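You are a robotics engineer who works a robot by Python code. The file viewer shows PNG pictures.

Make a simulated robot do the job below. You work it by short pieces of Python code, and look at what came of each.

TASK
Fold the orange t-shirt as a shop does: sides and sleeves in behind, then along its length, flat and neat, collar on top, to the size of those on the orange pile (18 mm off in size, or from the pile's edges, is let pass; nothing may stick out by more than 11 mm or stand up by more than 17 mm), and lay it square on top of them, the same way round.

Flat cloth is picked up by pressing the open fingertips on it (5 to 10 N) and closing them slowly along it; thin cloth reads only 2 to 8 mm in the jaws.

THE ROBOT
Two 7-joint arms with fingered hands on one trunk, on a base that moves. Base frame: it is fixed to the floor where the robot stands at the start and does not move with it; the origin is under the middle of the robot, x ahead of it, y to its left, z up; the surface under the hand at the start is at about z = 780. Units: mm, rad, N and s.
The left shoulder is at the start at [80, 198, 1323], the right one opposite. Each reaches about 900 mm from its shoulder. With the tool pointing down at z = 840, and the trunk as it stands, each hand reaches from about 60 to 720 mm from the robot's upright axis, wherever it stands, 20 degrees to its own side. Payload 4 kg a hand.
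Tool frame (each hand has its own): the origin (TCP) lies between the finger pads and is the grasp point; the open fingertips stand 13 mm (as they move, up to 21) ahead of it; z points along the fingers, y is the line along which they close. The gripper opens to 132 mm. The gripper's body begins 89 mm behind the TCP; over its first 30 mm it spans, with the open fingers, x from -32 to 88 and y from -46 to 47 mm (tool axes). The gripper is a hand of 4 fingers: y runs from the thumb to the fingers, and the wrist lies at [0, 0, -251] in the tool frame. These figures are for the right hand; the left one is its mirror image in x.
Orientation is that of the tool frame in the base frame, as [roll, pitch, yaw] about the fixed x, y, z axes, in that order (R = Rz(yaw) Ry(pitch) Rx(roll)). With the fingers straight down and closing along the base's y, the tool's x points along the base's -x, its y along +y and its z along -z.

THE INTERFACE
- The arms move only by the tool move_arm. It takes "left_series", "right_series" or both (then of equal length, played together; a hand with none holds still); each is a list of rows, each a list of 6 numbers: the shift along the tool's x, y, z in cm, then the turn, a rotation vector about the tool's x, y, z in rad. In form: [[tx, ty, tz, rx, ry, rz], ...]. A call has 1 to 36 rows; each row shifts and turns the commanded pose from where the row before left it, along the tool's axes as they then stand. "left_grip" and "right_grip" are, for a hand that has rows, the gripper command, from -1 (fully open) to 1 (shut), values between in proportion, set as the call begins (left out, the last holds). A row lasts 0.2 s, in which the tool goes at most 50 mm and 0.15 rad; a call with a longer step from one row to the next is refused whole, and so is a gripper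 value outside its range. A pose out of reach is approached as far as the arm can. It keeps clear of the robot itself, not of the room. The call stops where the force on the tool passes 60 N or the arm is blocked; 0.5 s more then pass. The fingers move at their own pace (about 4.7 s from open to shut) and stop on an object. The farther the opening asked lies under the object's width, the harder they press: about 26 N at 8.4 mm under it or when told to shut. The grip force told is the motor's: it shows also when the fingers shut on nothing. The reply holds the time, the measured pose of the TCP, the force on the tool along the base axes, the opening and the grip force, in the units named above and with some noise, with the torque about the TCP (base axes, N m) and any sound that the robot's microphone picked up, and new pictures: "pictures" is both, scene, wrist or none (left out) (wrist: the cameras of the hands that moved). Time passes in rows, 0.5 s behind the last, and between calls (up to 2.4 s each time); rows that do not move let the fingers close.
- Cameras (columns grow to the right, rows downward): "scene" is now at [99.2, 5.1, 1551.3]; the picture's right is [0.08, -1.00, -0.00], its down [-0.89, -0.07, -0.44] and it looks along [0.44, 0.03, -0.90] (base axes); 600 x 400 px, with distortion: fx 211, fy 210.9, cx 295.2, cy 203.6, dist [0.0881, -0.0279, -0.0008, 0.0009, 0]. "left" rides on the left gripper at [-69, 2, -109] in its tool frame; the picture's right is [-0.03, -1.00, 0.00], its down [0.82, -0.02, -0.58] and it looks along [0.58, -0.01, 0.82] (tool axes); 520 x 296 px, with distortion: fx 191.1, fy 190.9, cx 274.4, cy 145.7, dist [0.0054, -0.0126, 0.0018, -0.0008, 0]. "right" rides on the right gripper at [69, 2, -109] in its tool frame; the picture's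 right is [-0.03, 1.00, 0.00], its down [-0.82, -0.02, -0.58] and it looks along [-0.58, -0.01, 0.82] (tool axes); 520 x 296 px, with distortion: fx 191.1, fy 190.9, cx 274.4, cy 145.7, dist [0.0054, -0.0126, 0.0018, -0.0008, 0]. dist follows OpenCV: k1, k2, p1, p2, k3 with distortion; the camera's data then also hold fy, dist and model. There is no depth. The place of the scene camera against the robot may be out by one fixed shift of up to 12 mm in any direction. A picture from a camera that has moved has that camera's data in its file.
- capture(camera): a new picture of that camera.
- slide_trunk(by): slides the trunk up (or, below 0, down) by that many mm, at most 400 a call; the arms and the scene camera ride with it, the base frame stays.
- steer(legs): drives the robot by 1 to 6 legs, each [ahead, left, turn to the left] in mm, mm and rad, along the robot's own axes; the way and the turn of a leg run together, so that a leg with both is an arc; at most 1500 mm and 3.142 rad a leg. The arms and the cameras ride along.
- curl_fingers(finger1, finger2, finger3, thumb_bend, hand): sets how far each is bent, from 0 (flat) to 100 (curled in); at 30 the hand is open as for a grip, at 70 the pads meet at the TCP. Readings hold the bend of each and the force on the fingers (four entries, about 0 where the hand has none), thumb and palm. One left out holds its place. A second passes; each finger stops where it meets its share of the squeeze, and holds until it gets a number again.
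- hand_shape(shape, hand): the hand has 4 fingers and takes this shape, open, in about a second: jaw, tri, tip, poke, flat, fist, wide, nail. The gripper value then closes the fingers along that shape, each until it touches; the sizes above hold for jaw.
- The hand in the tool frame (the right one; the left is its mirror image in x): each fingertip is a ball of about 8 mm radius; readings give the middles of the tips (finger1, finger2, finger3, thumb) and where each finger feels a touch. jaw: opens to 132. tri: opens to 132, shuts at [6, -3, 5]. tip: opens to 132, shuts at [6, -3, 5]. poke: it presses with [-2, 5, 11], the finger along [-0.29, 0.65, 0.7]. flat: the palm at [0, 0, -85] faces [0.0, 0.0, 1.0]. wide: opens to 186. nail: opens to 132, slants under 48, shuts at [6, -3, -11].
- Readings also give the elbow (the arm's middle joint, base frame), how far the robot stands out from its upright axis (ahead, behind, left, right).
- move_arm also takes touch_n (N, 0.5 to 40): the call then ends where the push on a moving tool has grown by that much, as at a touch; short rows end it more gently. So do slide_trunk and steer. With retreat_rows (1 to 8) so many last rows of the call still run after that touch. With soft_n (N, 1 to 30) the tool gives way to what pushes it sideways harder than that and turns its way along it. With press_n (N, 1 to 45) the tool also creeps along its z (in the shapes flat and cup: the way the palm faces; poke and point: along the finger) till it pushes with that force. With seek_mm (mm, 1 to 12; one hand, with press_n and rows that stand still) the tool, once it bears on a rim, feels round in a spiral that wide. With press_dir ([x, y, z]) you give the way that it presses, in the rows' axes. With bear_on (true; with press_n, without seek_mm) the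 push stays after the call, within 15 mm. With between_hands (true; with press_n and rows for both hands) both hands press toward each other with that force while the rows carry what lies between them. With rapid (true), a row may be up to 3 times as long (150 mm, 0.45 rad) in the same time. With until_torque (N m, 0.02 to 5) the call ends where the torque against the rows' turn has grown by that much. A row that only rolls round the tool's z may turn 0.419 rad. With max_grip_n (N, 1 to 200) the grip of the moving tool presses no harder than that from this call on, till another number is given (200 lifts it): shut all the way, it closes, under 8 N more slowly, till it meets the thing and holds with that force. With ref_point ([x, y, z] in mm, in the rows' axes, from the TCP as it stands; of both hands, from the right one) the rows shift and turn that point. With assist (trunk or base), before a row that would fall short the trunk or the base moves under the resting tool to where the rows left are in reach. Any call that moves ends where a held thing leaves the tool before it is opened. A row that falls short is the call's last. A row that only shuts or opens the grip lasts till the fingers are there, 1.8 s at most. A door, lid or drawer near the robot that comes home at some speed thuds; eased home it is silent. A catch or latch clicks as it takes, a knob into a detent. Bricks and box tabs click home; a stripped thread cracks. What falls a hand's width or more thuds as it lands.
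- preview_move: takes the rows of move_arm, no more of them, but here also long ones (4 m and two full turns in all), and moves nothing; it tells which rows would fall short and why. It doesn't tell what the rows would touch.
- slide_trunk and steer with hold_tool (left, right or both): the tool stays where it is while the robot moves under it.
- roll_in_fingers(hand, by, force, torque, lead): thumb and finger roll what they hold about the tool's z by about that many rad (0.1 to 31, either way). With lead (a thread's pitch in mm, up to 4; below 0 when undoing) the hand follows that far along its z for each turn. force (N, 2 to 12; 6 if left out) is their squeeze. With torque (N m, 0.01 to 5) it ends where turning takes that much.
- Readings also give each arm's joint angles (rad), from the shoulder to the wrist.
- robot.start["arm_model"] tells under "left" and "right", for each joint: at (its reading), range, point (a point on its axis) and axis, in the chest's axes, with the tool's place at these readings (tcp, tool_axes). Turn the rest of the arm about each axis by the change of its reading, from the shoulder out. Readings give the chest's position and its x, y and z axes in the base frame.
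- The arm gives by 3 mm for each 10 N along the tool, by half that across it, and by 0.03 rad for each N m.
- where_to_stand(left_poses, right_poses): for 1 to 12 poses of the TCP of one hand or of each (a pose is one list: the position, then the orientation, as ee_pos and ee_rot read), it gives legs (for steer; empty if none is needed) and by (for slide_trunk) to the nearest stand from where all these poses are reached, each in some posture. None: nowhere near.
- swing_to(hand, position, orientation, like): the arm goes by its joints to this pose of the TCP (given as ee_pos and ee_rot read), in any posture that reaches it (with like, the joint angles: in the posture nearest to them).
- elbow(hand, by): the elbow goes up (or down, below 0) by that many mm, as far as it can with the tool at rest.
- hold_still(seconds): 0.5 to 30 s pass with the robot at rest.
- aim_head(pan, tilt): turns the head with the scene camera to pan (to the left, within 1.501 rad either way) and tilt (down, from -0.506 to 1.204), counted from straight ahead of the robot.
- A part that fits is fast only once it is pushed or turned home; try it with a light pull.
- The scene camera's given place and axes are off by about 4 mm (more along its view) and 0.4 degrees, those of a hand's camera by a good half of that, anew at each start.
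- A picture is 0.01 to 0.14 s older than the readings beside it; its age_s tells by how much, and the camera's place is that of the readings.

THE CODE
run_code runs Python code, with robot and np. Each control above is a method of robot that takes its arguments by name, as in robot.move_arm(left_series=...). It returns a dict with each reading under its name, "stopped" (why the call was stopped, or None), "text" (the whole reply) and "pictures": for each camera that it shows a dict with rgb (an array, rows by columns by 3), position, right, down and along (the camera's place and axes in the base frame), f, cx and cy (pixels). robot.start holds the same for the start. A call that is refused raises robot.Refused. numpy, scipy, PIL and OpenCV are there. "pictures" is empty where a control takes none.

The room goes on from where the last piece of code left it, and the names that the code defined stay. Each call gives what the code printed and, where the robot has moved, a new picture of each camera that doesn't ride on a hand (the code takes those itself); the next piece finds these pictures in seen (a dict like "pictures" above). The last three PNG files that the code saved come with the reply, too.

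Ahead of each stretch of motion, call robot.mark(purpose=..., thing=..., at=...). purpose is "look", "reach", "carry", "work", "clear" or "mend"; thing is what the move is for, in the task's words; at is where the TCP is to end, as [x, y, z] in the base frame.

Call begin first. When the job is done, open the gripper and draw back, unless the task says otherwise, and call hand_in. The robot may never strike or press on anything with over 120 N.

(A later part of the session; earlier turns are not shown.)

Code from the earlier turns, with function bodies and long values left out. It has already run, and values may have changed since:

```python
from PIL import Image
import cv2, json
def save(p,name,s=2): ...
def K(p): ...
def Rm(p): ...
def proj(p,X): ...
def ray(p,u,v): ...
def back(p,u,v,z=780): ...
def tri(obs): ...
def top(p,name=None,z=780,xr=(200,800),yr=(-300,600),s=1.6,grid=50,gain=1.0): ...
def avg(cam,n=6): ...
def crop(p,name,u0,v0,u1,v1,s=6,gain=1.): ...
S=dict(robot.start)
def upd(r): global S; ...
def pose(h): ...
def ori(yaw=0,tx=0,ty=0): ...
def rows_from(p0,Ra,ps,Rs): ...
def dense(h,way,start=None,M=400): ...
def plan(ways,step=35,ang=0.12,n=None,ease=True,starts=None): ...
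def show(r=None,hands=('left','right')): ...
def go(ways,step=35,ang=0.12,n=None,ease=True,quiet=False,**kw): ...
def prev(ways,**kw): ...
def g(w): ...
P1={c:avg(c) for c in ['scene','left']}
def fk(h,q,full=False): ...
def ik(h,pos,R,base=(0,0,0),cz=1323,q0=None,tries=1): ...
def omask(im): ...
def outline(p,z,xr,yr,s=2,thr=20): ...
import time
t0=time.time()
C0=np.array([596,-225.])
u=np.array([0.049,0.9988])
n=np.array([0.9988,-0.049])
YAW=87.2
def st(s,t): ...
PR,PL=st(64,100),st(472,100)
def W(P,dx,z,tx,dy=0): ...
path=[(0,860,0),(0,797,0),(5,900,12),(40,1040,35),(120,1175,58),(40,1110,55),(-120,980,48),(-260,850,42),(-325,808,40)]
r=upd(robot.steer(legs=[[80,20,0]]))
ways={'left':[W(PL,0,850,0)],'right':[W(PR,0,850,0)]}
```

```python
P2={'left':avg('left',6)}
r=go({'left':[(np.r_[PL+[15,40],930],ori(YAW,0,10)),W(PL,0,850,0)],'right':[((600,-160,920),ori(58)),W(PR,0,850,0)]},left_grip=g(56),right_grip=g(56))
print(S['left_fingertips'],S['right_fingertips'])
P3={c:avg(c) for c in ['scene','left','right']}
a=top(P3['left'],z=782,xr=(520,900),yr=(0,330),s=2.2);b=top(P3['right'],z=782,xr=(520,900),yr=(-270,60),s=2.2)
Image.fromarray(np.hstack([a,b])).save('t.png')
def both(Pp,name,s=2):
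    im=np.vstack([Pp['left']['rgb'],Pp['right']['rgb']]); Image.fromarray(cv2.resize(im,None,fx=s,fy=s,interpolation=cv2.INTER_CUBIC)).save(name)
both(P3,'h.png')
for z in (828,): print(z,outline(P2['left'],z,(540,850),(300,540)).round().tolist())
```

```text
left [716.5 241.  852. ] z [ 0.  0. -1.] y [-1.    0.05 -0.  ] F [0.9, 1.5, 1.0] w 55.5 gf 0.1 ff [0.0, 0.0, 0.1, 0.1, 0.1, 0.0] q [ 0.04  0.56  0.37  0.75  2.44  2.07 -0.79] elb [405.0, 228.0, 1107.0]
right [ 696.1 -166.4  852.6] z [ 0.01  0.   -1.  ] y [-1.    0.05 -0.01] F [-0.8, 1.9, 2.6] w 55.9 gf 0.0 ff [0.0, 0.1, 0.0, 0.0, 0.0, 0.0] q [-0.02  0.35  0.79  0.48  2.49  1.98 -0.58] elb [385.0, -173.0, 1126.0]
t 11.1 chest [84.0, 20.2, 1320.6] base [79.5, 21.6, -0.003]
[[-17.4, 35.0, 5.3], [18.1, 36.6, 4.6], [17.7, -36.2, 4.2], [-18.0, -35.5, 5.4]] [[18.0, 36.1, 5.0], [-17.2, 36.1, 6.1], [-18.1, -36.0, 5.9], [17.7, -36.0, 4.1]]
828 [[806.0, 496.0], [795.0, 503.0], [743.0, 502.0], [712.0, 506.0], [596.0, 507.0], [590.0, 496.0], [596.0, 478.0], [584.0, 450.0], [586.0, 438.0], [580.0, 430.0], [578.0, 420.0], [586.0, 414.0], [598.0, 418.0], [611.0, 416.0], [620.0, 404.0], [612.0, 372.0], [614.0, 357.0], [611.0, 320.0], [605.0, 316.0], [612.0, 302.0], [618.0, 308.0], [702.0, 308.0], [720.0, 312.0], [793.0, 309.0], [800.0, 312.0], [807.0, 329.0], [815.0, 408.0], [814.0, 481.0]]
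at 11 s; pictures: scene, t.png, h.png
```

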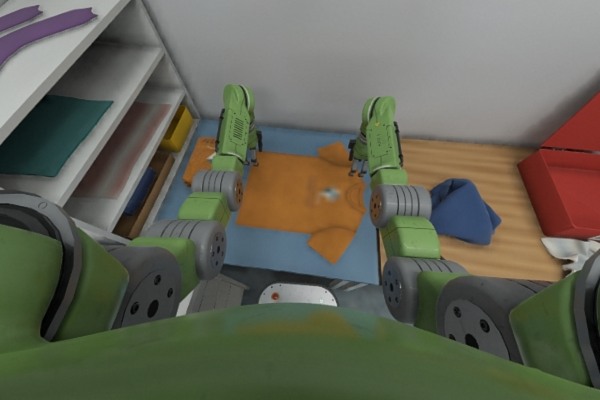

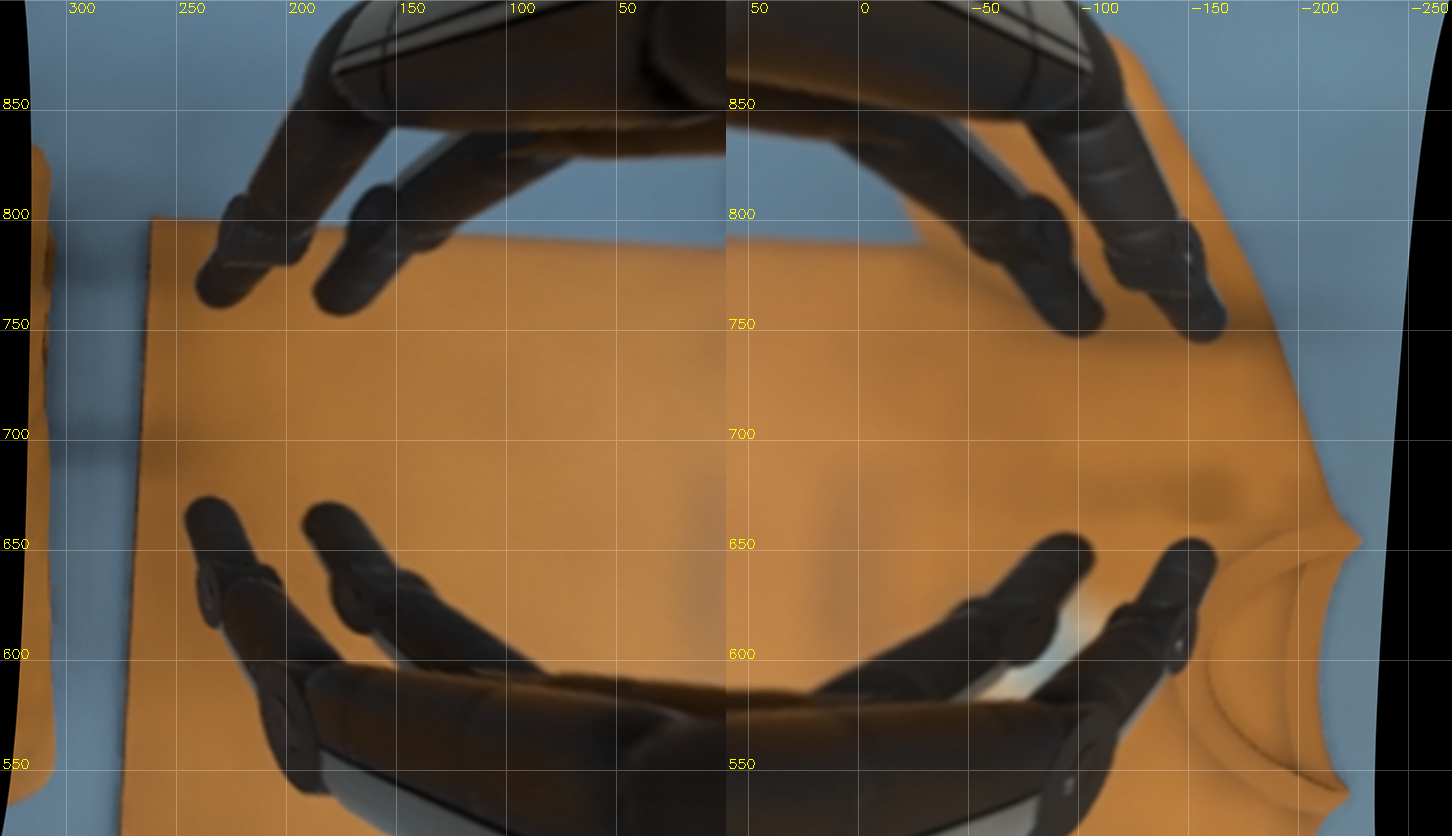

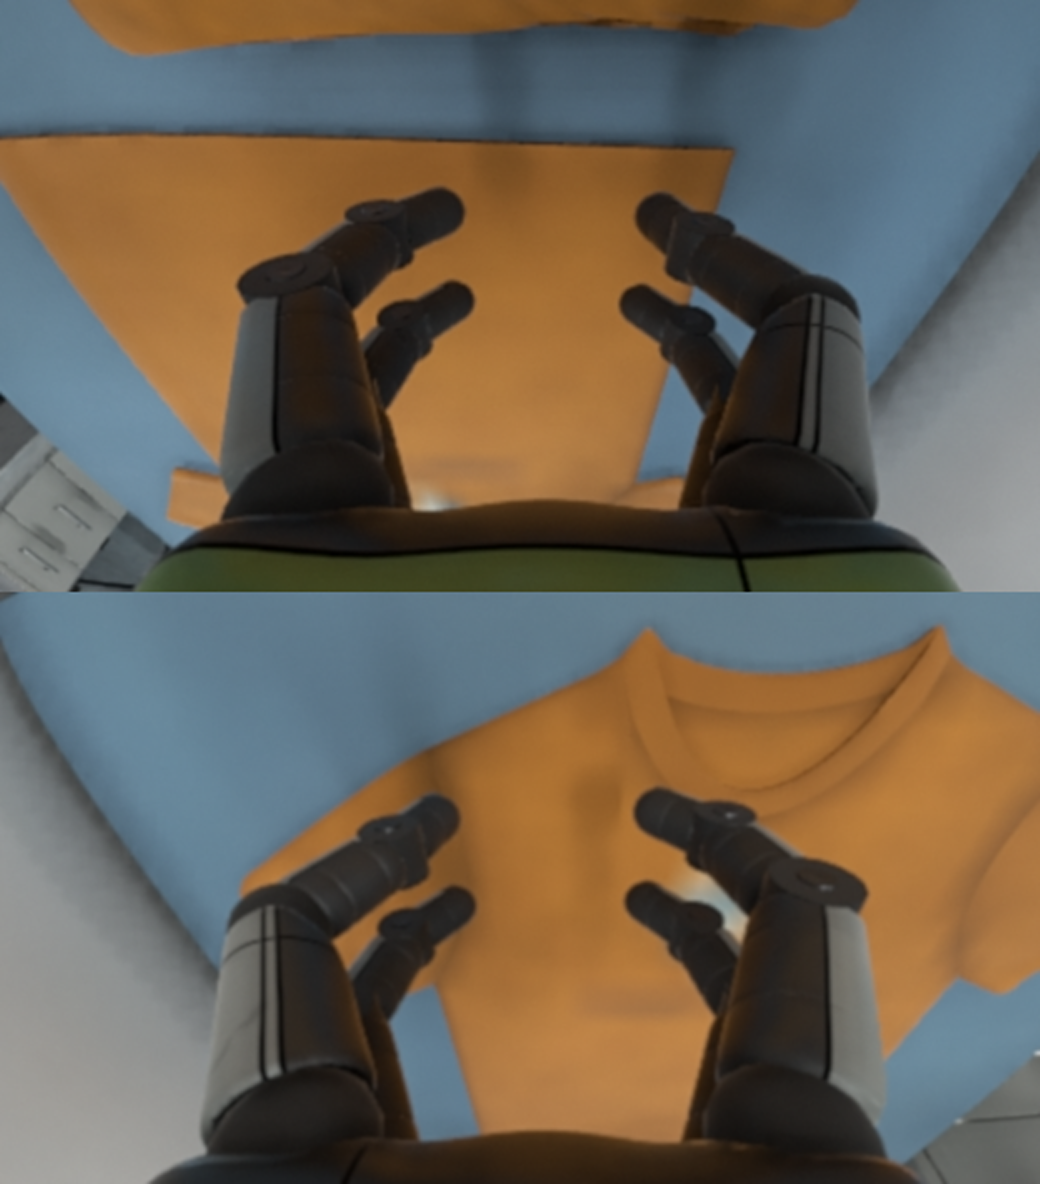

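```python
Z=[[0,0,0,0,0,0.]]
def refresh(): return upd(robot.hold_still(seconds=0.5))
PL=st(470,100)
robot.mark(purpose='reach',thing='orange t-shirt, far fold line at hem and shoulder',at=[float(PL[0]),float(PL[1]),796])
r=go({'left':[W(PL,0,803,0)],'right':[W(PR,0,803,0)]},step=15)
r=upd(robot.move_arm(left_series=Z*6,right_series=Z*6,press_n=7)); show(r); print(r['text'])
```

```text
left [719.2 239.6 802.2] z [-0.  0. -1.] y [-1.    0.05  0.  ] F [0.0, 0.4, 0.6] w 55.5 gf 0.2 ff [0.0, 0.1, 0.0, 0.0, 0.0, 0.0] q [ 0.04  0.65  0.21  0.67  2.56  1.85 -0.68] elb [413.0, 227.0, 1105.0]
right [ 699.4 -166.   802.3] z [-0.  0. -1.] y [-1.    0.05  0.  ] F [-1.9, 0.8, 0.4] w 55.9 gf 0.1 ff [0.0, 0.0, 0.0, 0.1, 0.0, 0.0] q [-0.02  0.45  0.59  0.45  2.58  1.8  -0.49] elb [395.0, -173.0, 1115.0]
t 12.8 chest [84.4, 20.2, 1320.6] base [79.5, 21.6, -0.003]
left [719.4 239.5 795.8] z [-0.  0. -1.] y [-1.    0.05  0.  ] F [0.6, 0.8, 7.2] w 55.9 gf 0.1 ff [0.1, 0.0, 0.1, 0.0, 0.0, 0.0] q [ 0.04  0.68  0.18  0.64  2.58  1.8  -0.66] elb [416.0, 227.0, 1107.0]
right [ 698.8 -166.   795.8] z [ 0.  0. -1.] y [-1.    0.05 -0.  ] F [-1.2, -1.2, 5.5] w 55.9 gf 0.0 ff [0.0, 0.0, 0.0, 0.0, 0.1, 0.0] q [-0.02  0.47  0.56  0.45  2.59  1.77 -0.48] elb [397.0, -173.0, 1114.0]
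t 14.2 chest [82.3, 20.1, 1320.8] base [79.5, 21.6, -0.003]
t: 14.2
left_ee_pos: [719.4, 239.5, 795.8]
left_ee_rot: [-3.142, 0.002, -1.625]
left_wrist_force: [0.6, 0.8, 7.2]
left_mean force: [0.62, 0.78, 3.48]
left_moment: [0.05, 0.15, 0.0]
left_grip_width: 55.9
left_finger_force: 0.1
left_shape: jaw
left_bend: [53.0, 53.0, 53.0, 53.0]
left_finger forces: [0.1, 0.0, 0.1, 0.0, 0.0, 0.0]
left_fingertips: [[-17.4, 35.0, 5.3], [18.1, 36.6, 4.6], [17.7, -36.2, 4.2], [-18.0, -35.5, 5.4]]
left_joint angles: [0.04, 0.681, 0.175, 0.641, 2.576, 1.803, -0.656]
left_elbow: [416.0, 227.0, 1107.0]
right_ee_pos: [698.8, -166.0, 795.8]
right_ee_rot: [3.142, 0.002, -1.62]
right_wrist_force: [-1.2, -1.2, 5.5]
right_mean force: [-0.57, -0.1, 2.73]
right_moment: [0.24, -0.11, 0.07]
right_grip_width: 55.9
right_finger_force: 0.0
right_shape: jaw
right_bend: [53.0, 53.0, 53.0, 53.0]
right_finger forces: [0.0, 0.0, 0.0, 0.0, 0.1, 0.0]
right_fingertips: [[18.0, 36.1, 5.0], [-17.2, 36.1, 6.1], [-18.1, -36.0, 5.9], [17.7, -36.0, 4.1]]
right_joint angles: [-0.023, 0.466, 0.559, 0.447, 2.594, 1.772, -0.48]
right_elbow: [397.0, -173.0, 1114.0]
left joints allow a turn about the tool's z of: [2.443, -3.665]
right joints allow a turn about the tool's z of: [3.491, -2.618]
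trunk travel left (down, up): [-732.0, 108.0]
robot x, y, heading: [79.5, 21.6, -0.003]
stands out: [710.0, 280.0, 320.0, 280.0]
chest position: [82.3, 20.1, 1320.8]
chest axes: [[1.0, -0.002, -0.0019], [0.002, 1.0, 0.0], [0.0019, 0.0, 1.0]]
head pan, tilt: [0.077, 1.112]
at 14 s; pictures: scene
```

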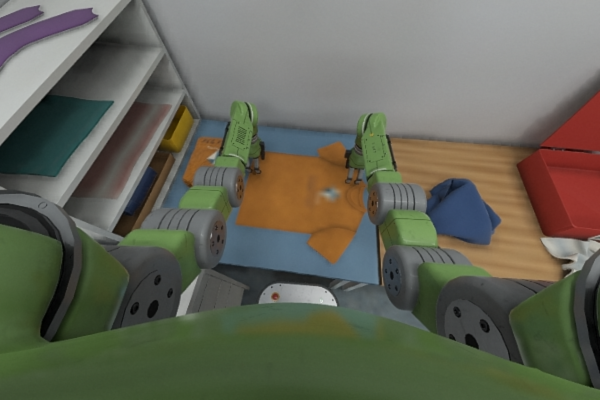

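```python
robot.mark(purpose='work',thing='pinch the orange t-shirt on its far fold line',at=[float(PL[0]),float(PL[1]),796])
r=upd(robot.move_arm(left_series=Z*13,right_series=Z*13,press_n=7,left_grip=1,right_grip=1)); show(r)
def look(n=3,s=2,sc=(150,60,450,300),name=''):
    Pp={c:avg(c,n) for c in ['scene','left','right']}
    both(Pp,'h.png',s); crop(Pp['scene'],'c.png',*sc,5,1.25); return Pp
P4=look()
```

```text
left [720.  238.9 796. ] z [ 0. -0. -1.] y [-1.    0.05 -0.  ] F [0.8, 0.7, 7.0] w 0.0 gf 25.7 ff [0.0, 0.0, 0.0, 0.1, 0.1, 0.1] q [ 0.04  0.68  0.18  0.64  2.58  1.8  -0.65] elb [416.0, 227.0, 1107.0]
right [ 700.1 -165.6  796.2] z [ 0.  0. -1.] y [-1.    0.05 -0.  ] F [-0.7, 0.4, 6.9] w 0.0 gf 26.3 ff [0.0, 0.1, 0.0, 0.0, 0.0, 0.0] q [-0.02  0.47  0.56  0.45  2.6   1.77 -0.48] elb [398.0, -173.0, 1115.0]
t 19.8 chest [82.0, 20.1, 1320.7] base [79.5, 21.6, -0.003]
at 20 s; pictures: scene, h.png, c.png
```

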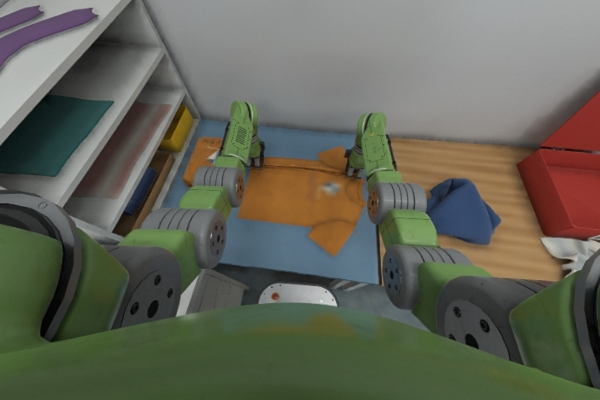

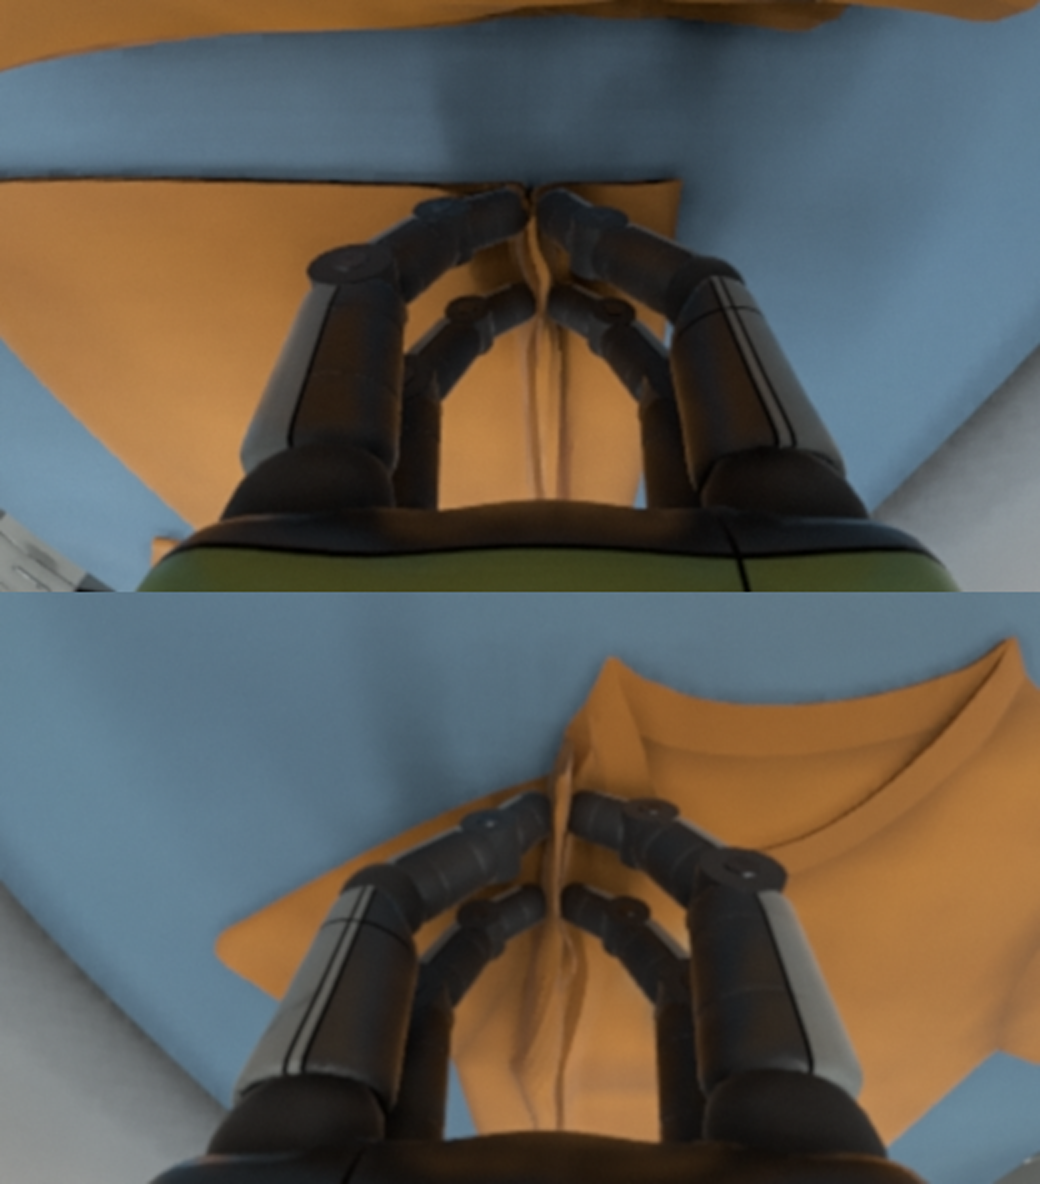

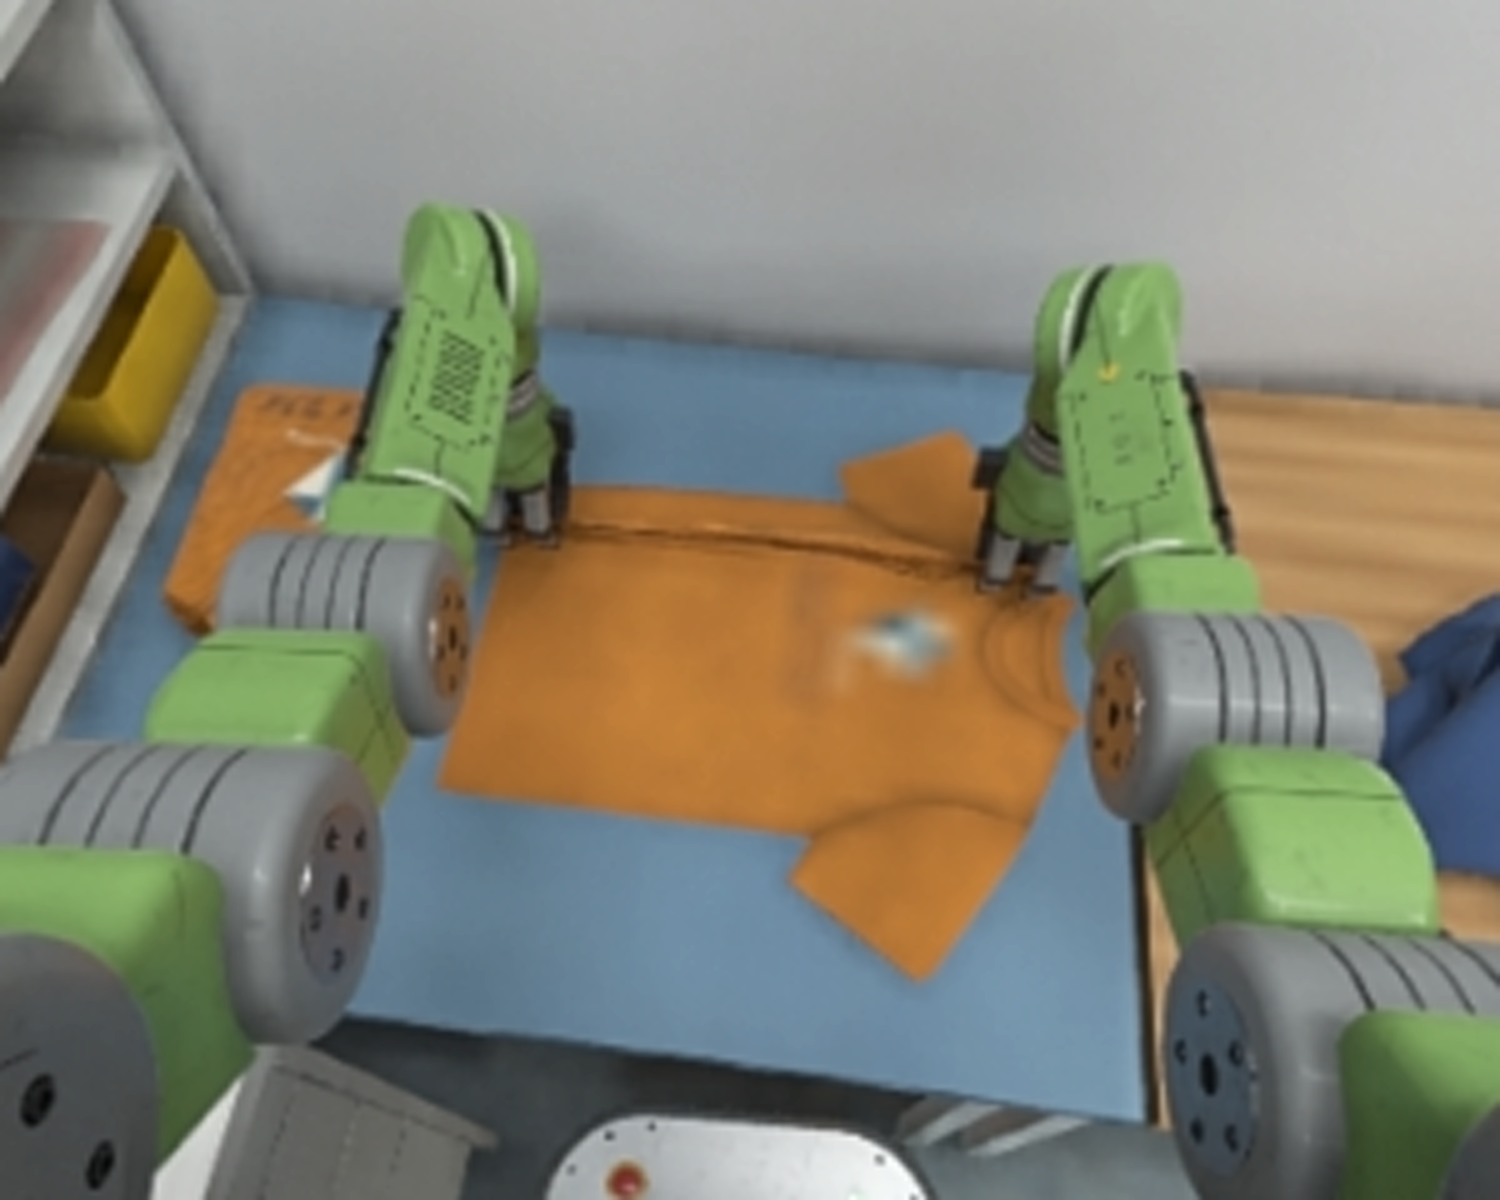

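```python
robot.mark(purpose='work',thing='lift the orange t-shirt by its fold line',at=[float(PL[0])+120,float(PL[1])-6,1175])
r=go({'left':[W(PL,0,870,5,1)],'right':[W(PR,0,870,5,-1)]},step=14)
P5=look()
```

```text
left [718.9 241.6 866.5] z [ 0.09  0.   -1.  ] y [-1.    0.05 -0.09] F [0.4, 0.3, -0.6] w 0.0 gf 26.2 ff [0.0, 0.1, 0.0, 0.0, 0.1, 0.1] q [ 0.04  0.46  0.44  0.88  2.44  2.07 -0.79] elb [388.0, 227.0, 1093.0]
right [ 697.7 -167.4  865.9] z [ 0.08 -0.   -1.  ] y [-1.    0.04 -0.08] F [1.8, 2.1, -1.3] w 0.0 gf 26.2 ff [0.1, 0.1, 0.0, 0.0, 0.0, 0.0] q [-0.02  0.25  0.86  0.6   2.49  1.98 -0.58] elb [366.0, -173.0, 1115.0]
t 22.5 chest [84.0, 20.2, 1320.6] base [79.5, 21.6, -0.003]
at 23 s; pictures: scene, h.png, c.png
```

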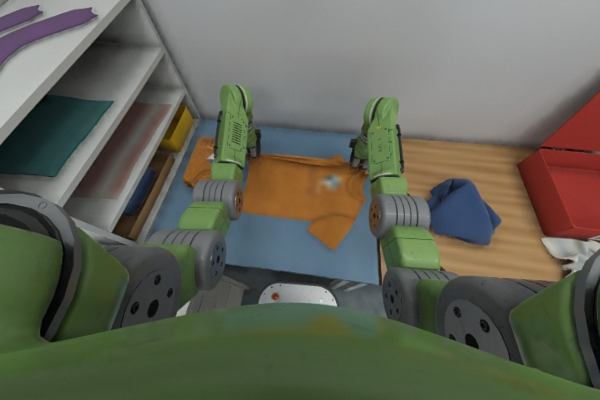

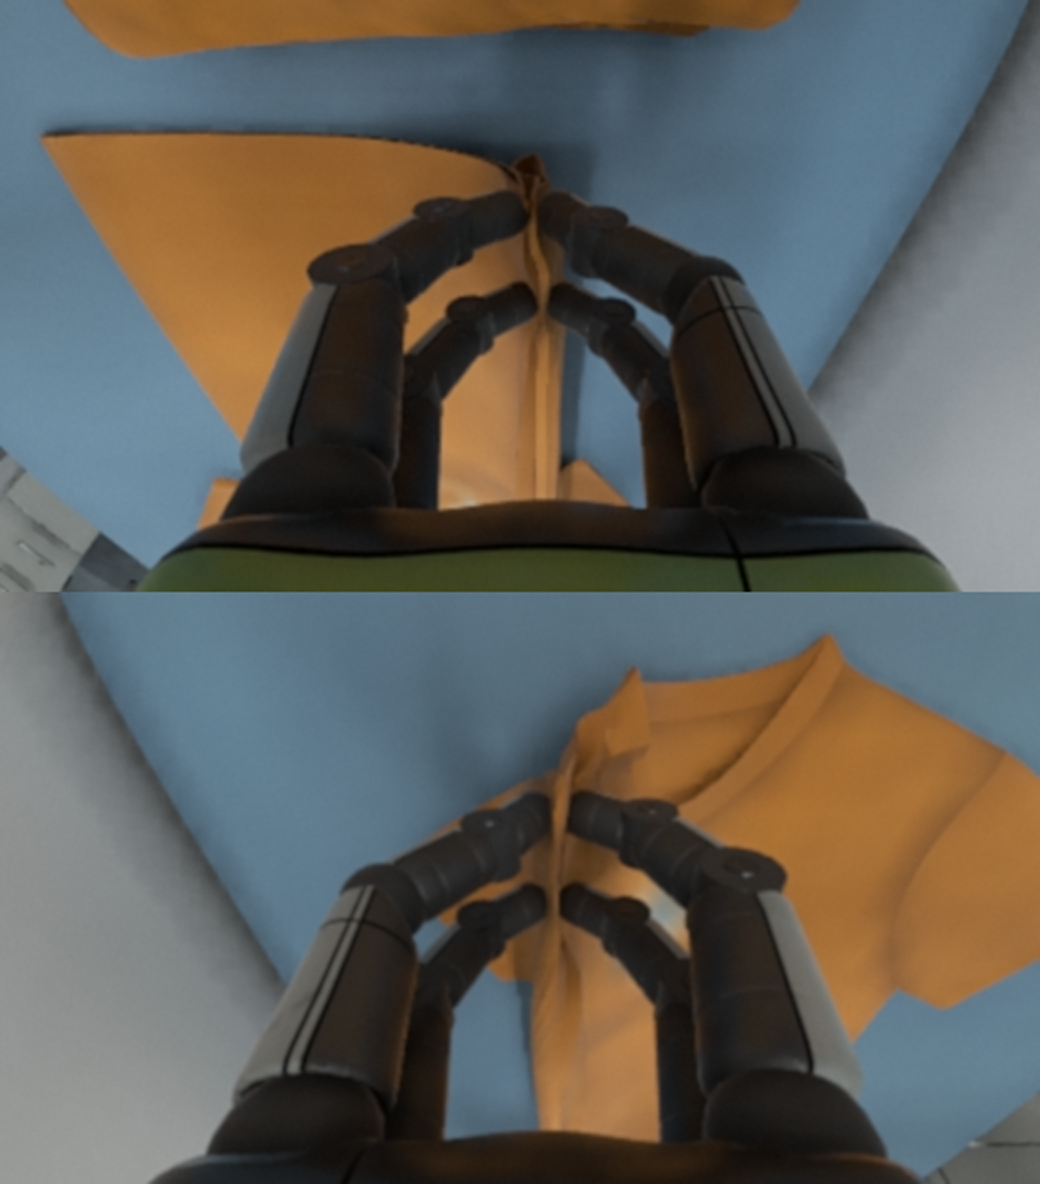

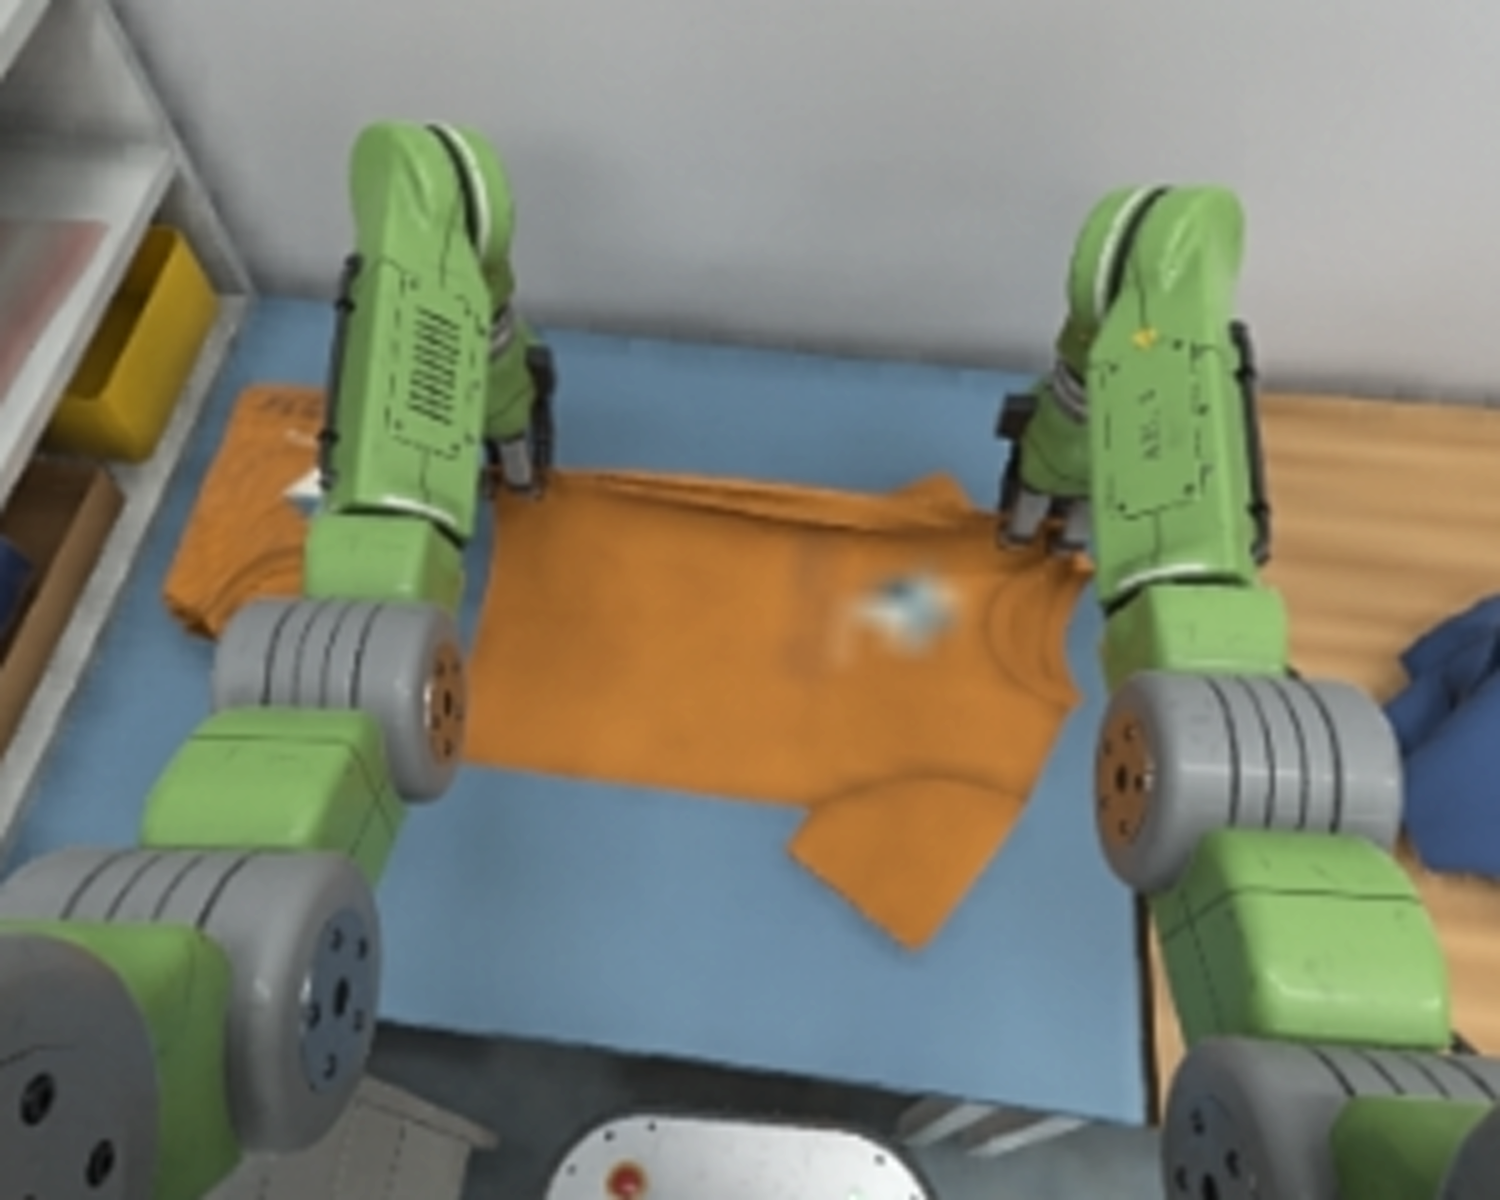

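```python
p=avg('left',12); crop(p,'a.png',200,50,330,170,10,1.6)
p=avg('right',12); crop(p,'b.png',220,10,400,170,7,1.4)
```

```text
at 23 s; pictures: a.png, b.png
```

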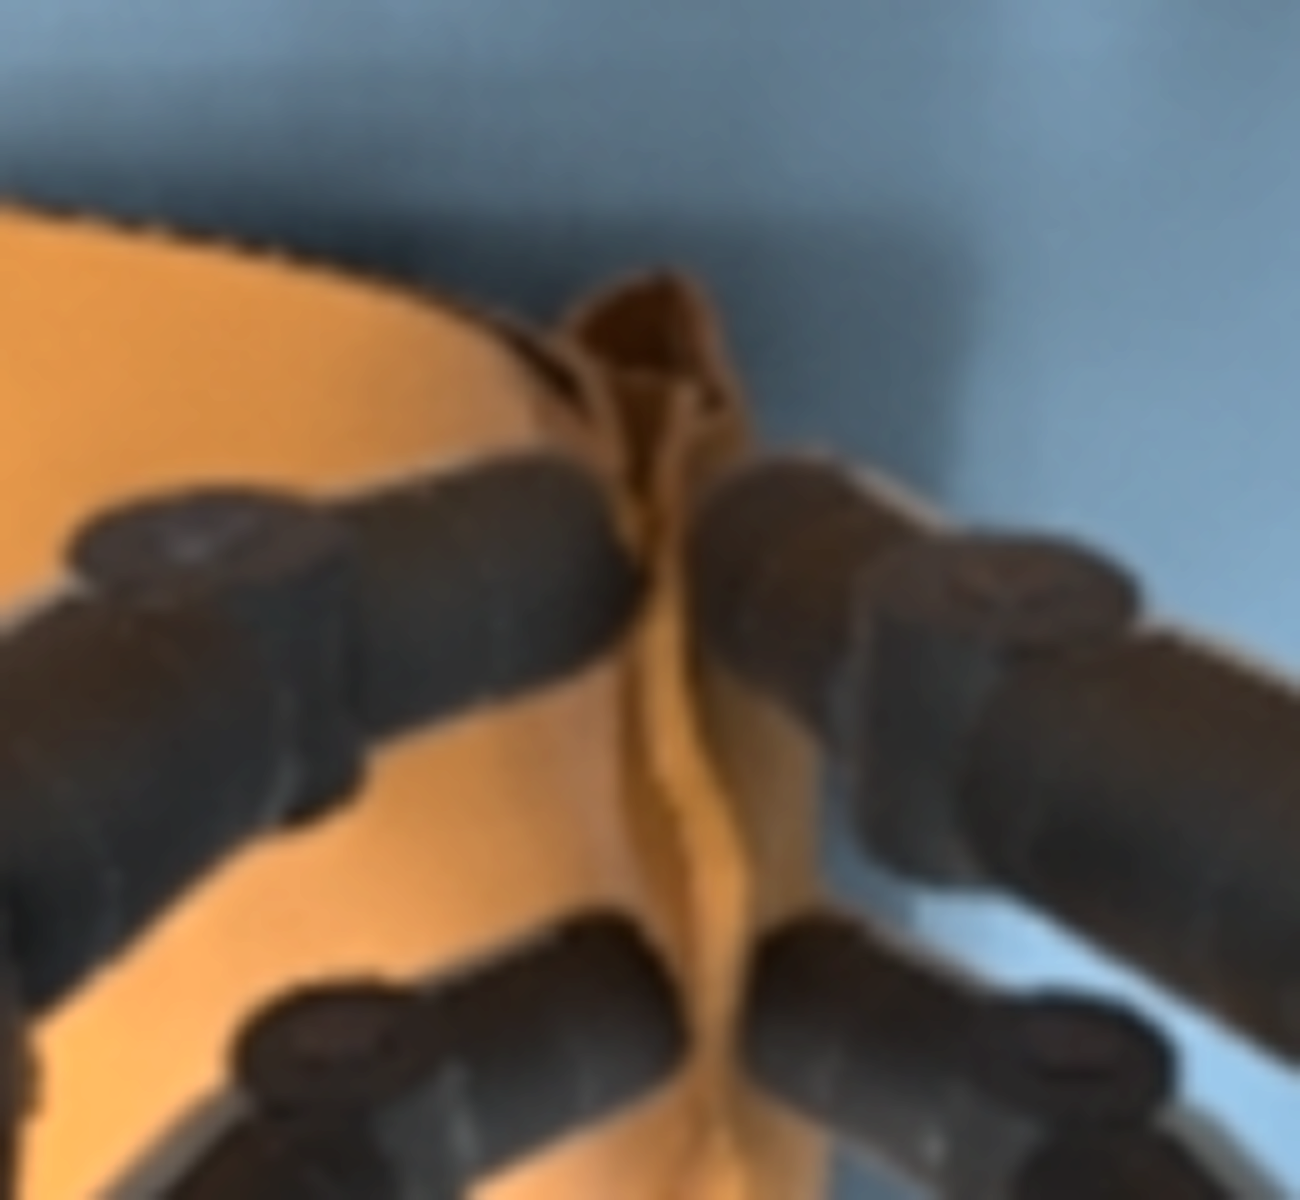

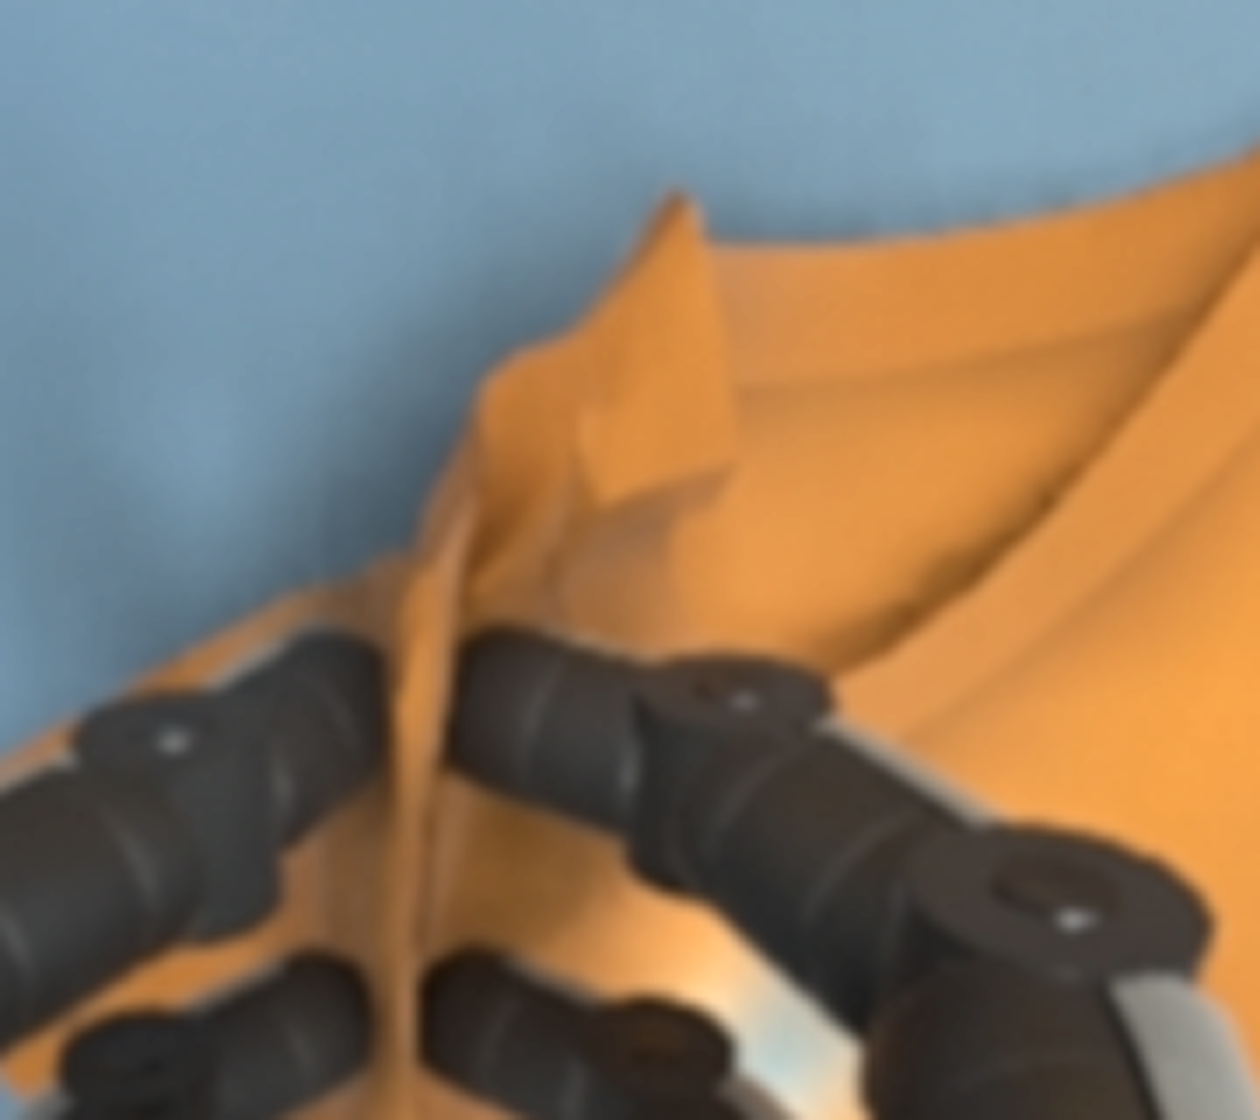

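```python
path=[(10,950,18),(45,1060,38),(120,1178,58)]
ways={'left':[W(PL,dx,z,tx,-3) for dx,z,tx in path],'right':[W(PR,dx,z,tx,-9) for dx,z,tx in path]}
pv=prev(ways,step=24)
if 'every row is in reach' in pv['text']:
    r=go(ways,step=24); P6=look(sc=(130,0,470,280))
```

```text
19 rows
every row is in reach
left fingertips at the last pose, as now bent (base frame): [[836.0, 250.0, 1164.0], [838.0, 214.0, 1166.0], [846.0, 213.0, 1179.0], [845.0, 250.0, 1179.0]]
right fingertips at the last pose, as now bent (base frame): [[815.0, -198.0, 1164.0], [818.0, -162.0, 1167.0], [828.0, -163.0, 1182.0], [825.0, -198.0, 1177.0]]
left [ 839.   231.4 1177.5] z [ 0.85 -0.   -0.53] y [-0.53  0.05 -0.84] F [-0.4, 0.3, 0.8] w 0.0 gf 26.0 ff [0.0, 0.1, 0.0, 0.0, 0.0, 0.1] q [ 0.03  0.41  0.62  1.37  2.67  1.66 -0.58] elb [389.0, 225.0, 1114.0]
right [ 818.1 -179.8 1177.5] z [ 0.85 -0.01 -0.53] y [-0.53  0.05 -0.85] F [-2.0, 0.2, 0.5] w 0.0 gf 26.4 ff [0.0, 0.1, 0.0, 0.0, 0.0, 0.0] q [-0.    0.14  1.07  1.11  2.68  1.55 -0.41] elb [352.0, -178.0, 1131.0]
t 26.9 chest [84.0, 20.1, 1323.7] base [79.5, 21.6, -0.003]
at 28 s; pictures: scene, h.png, c.png
```

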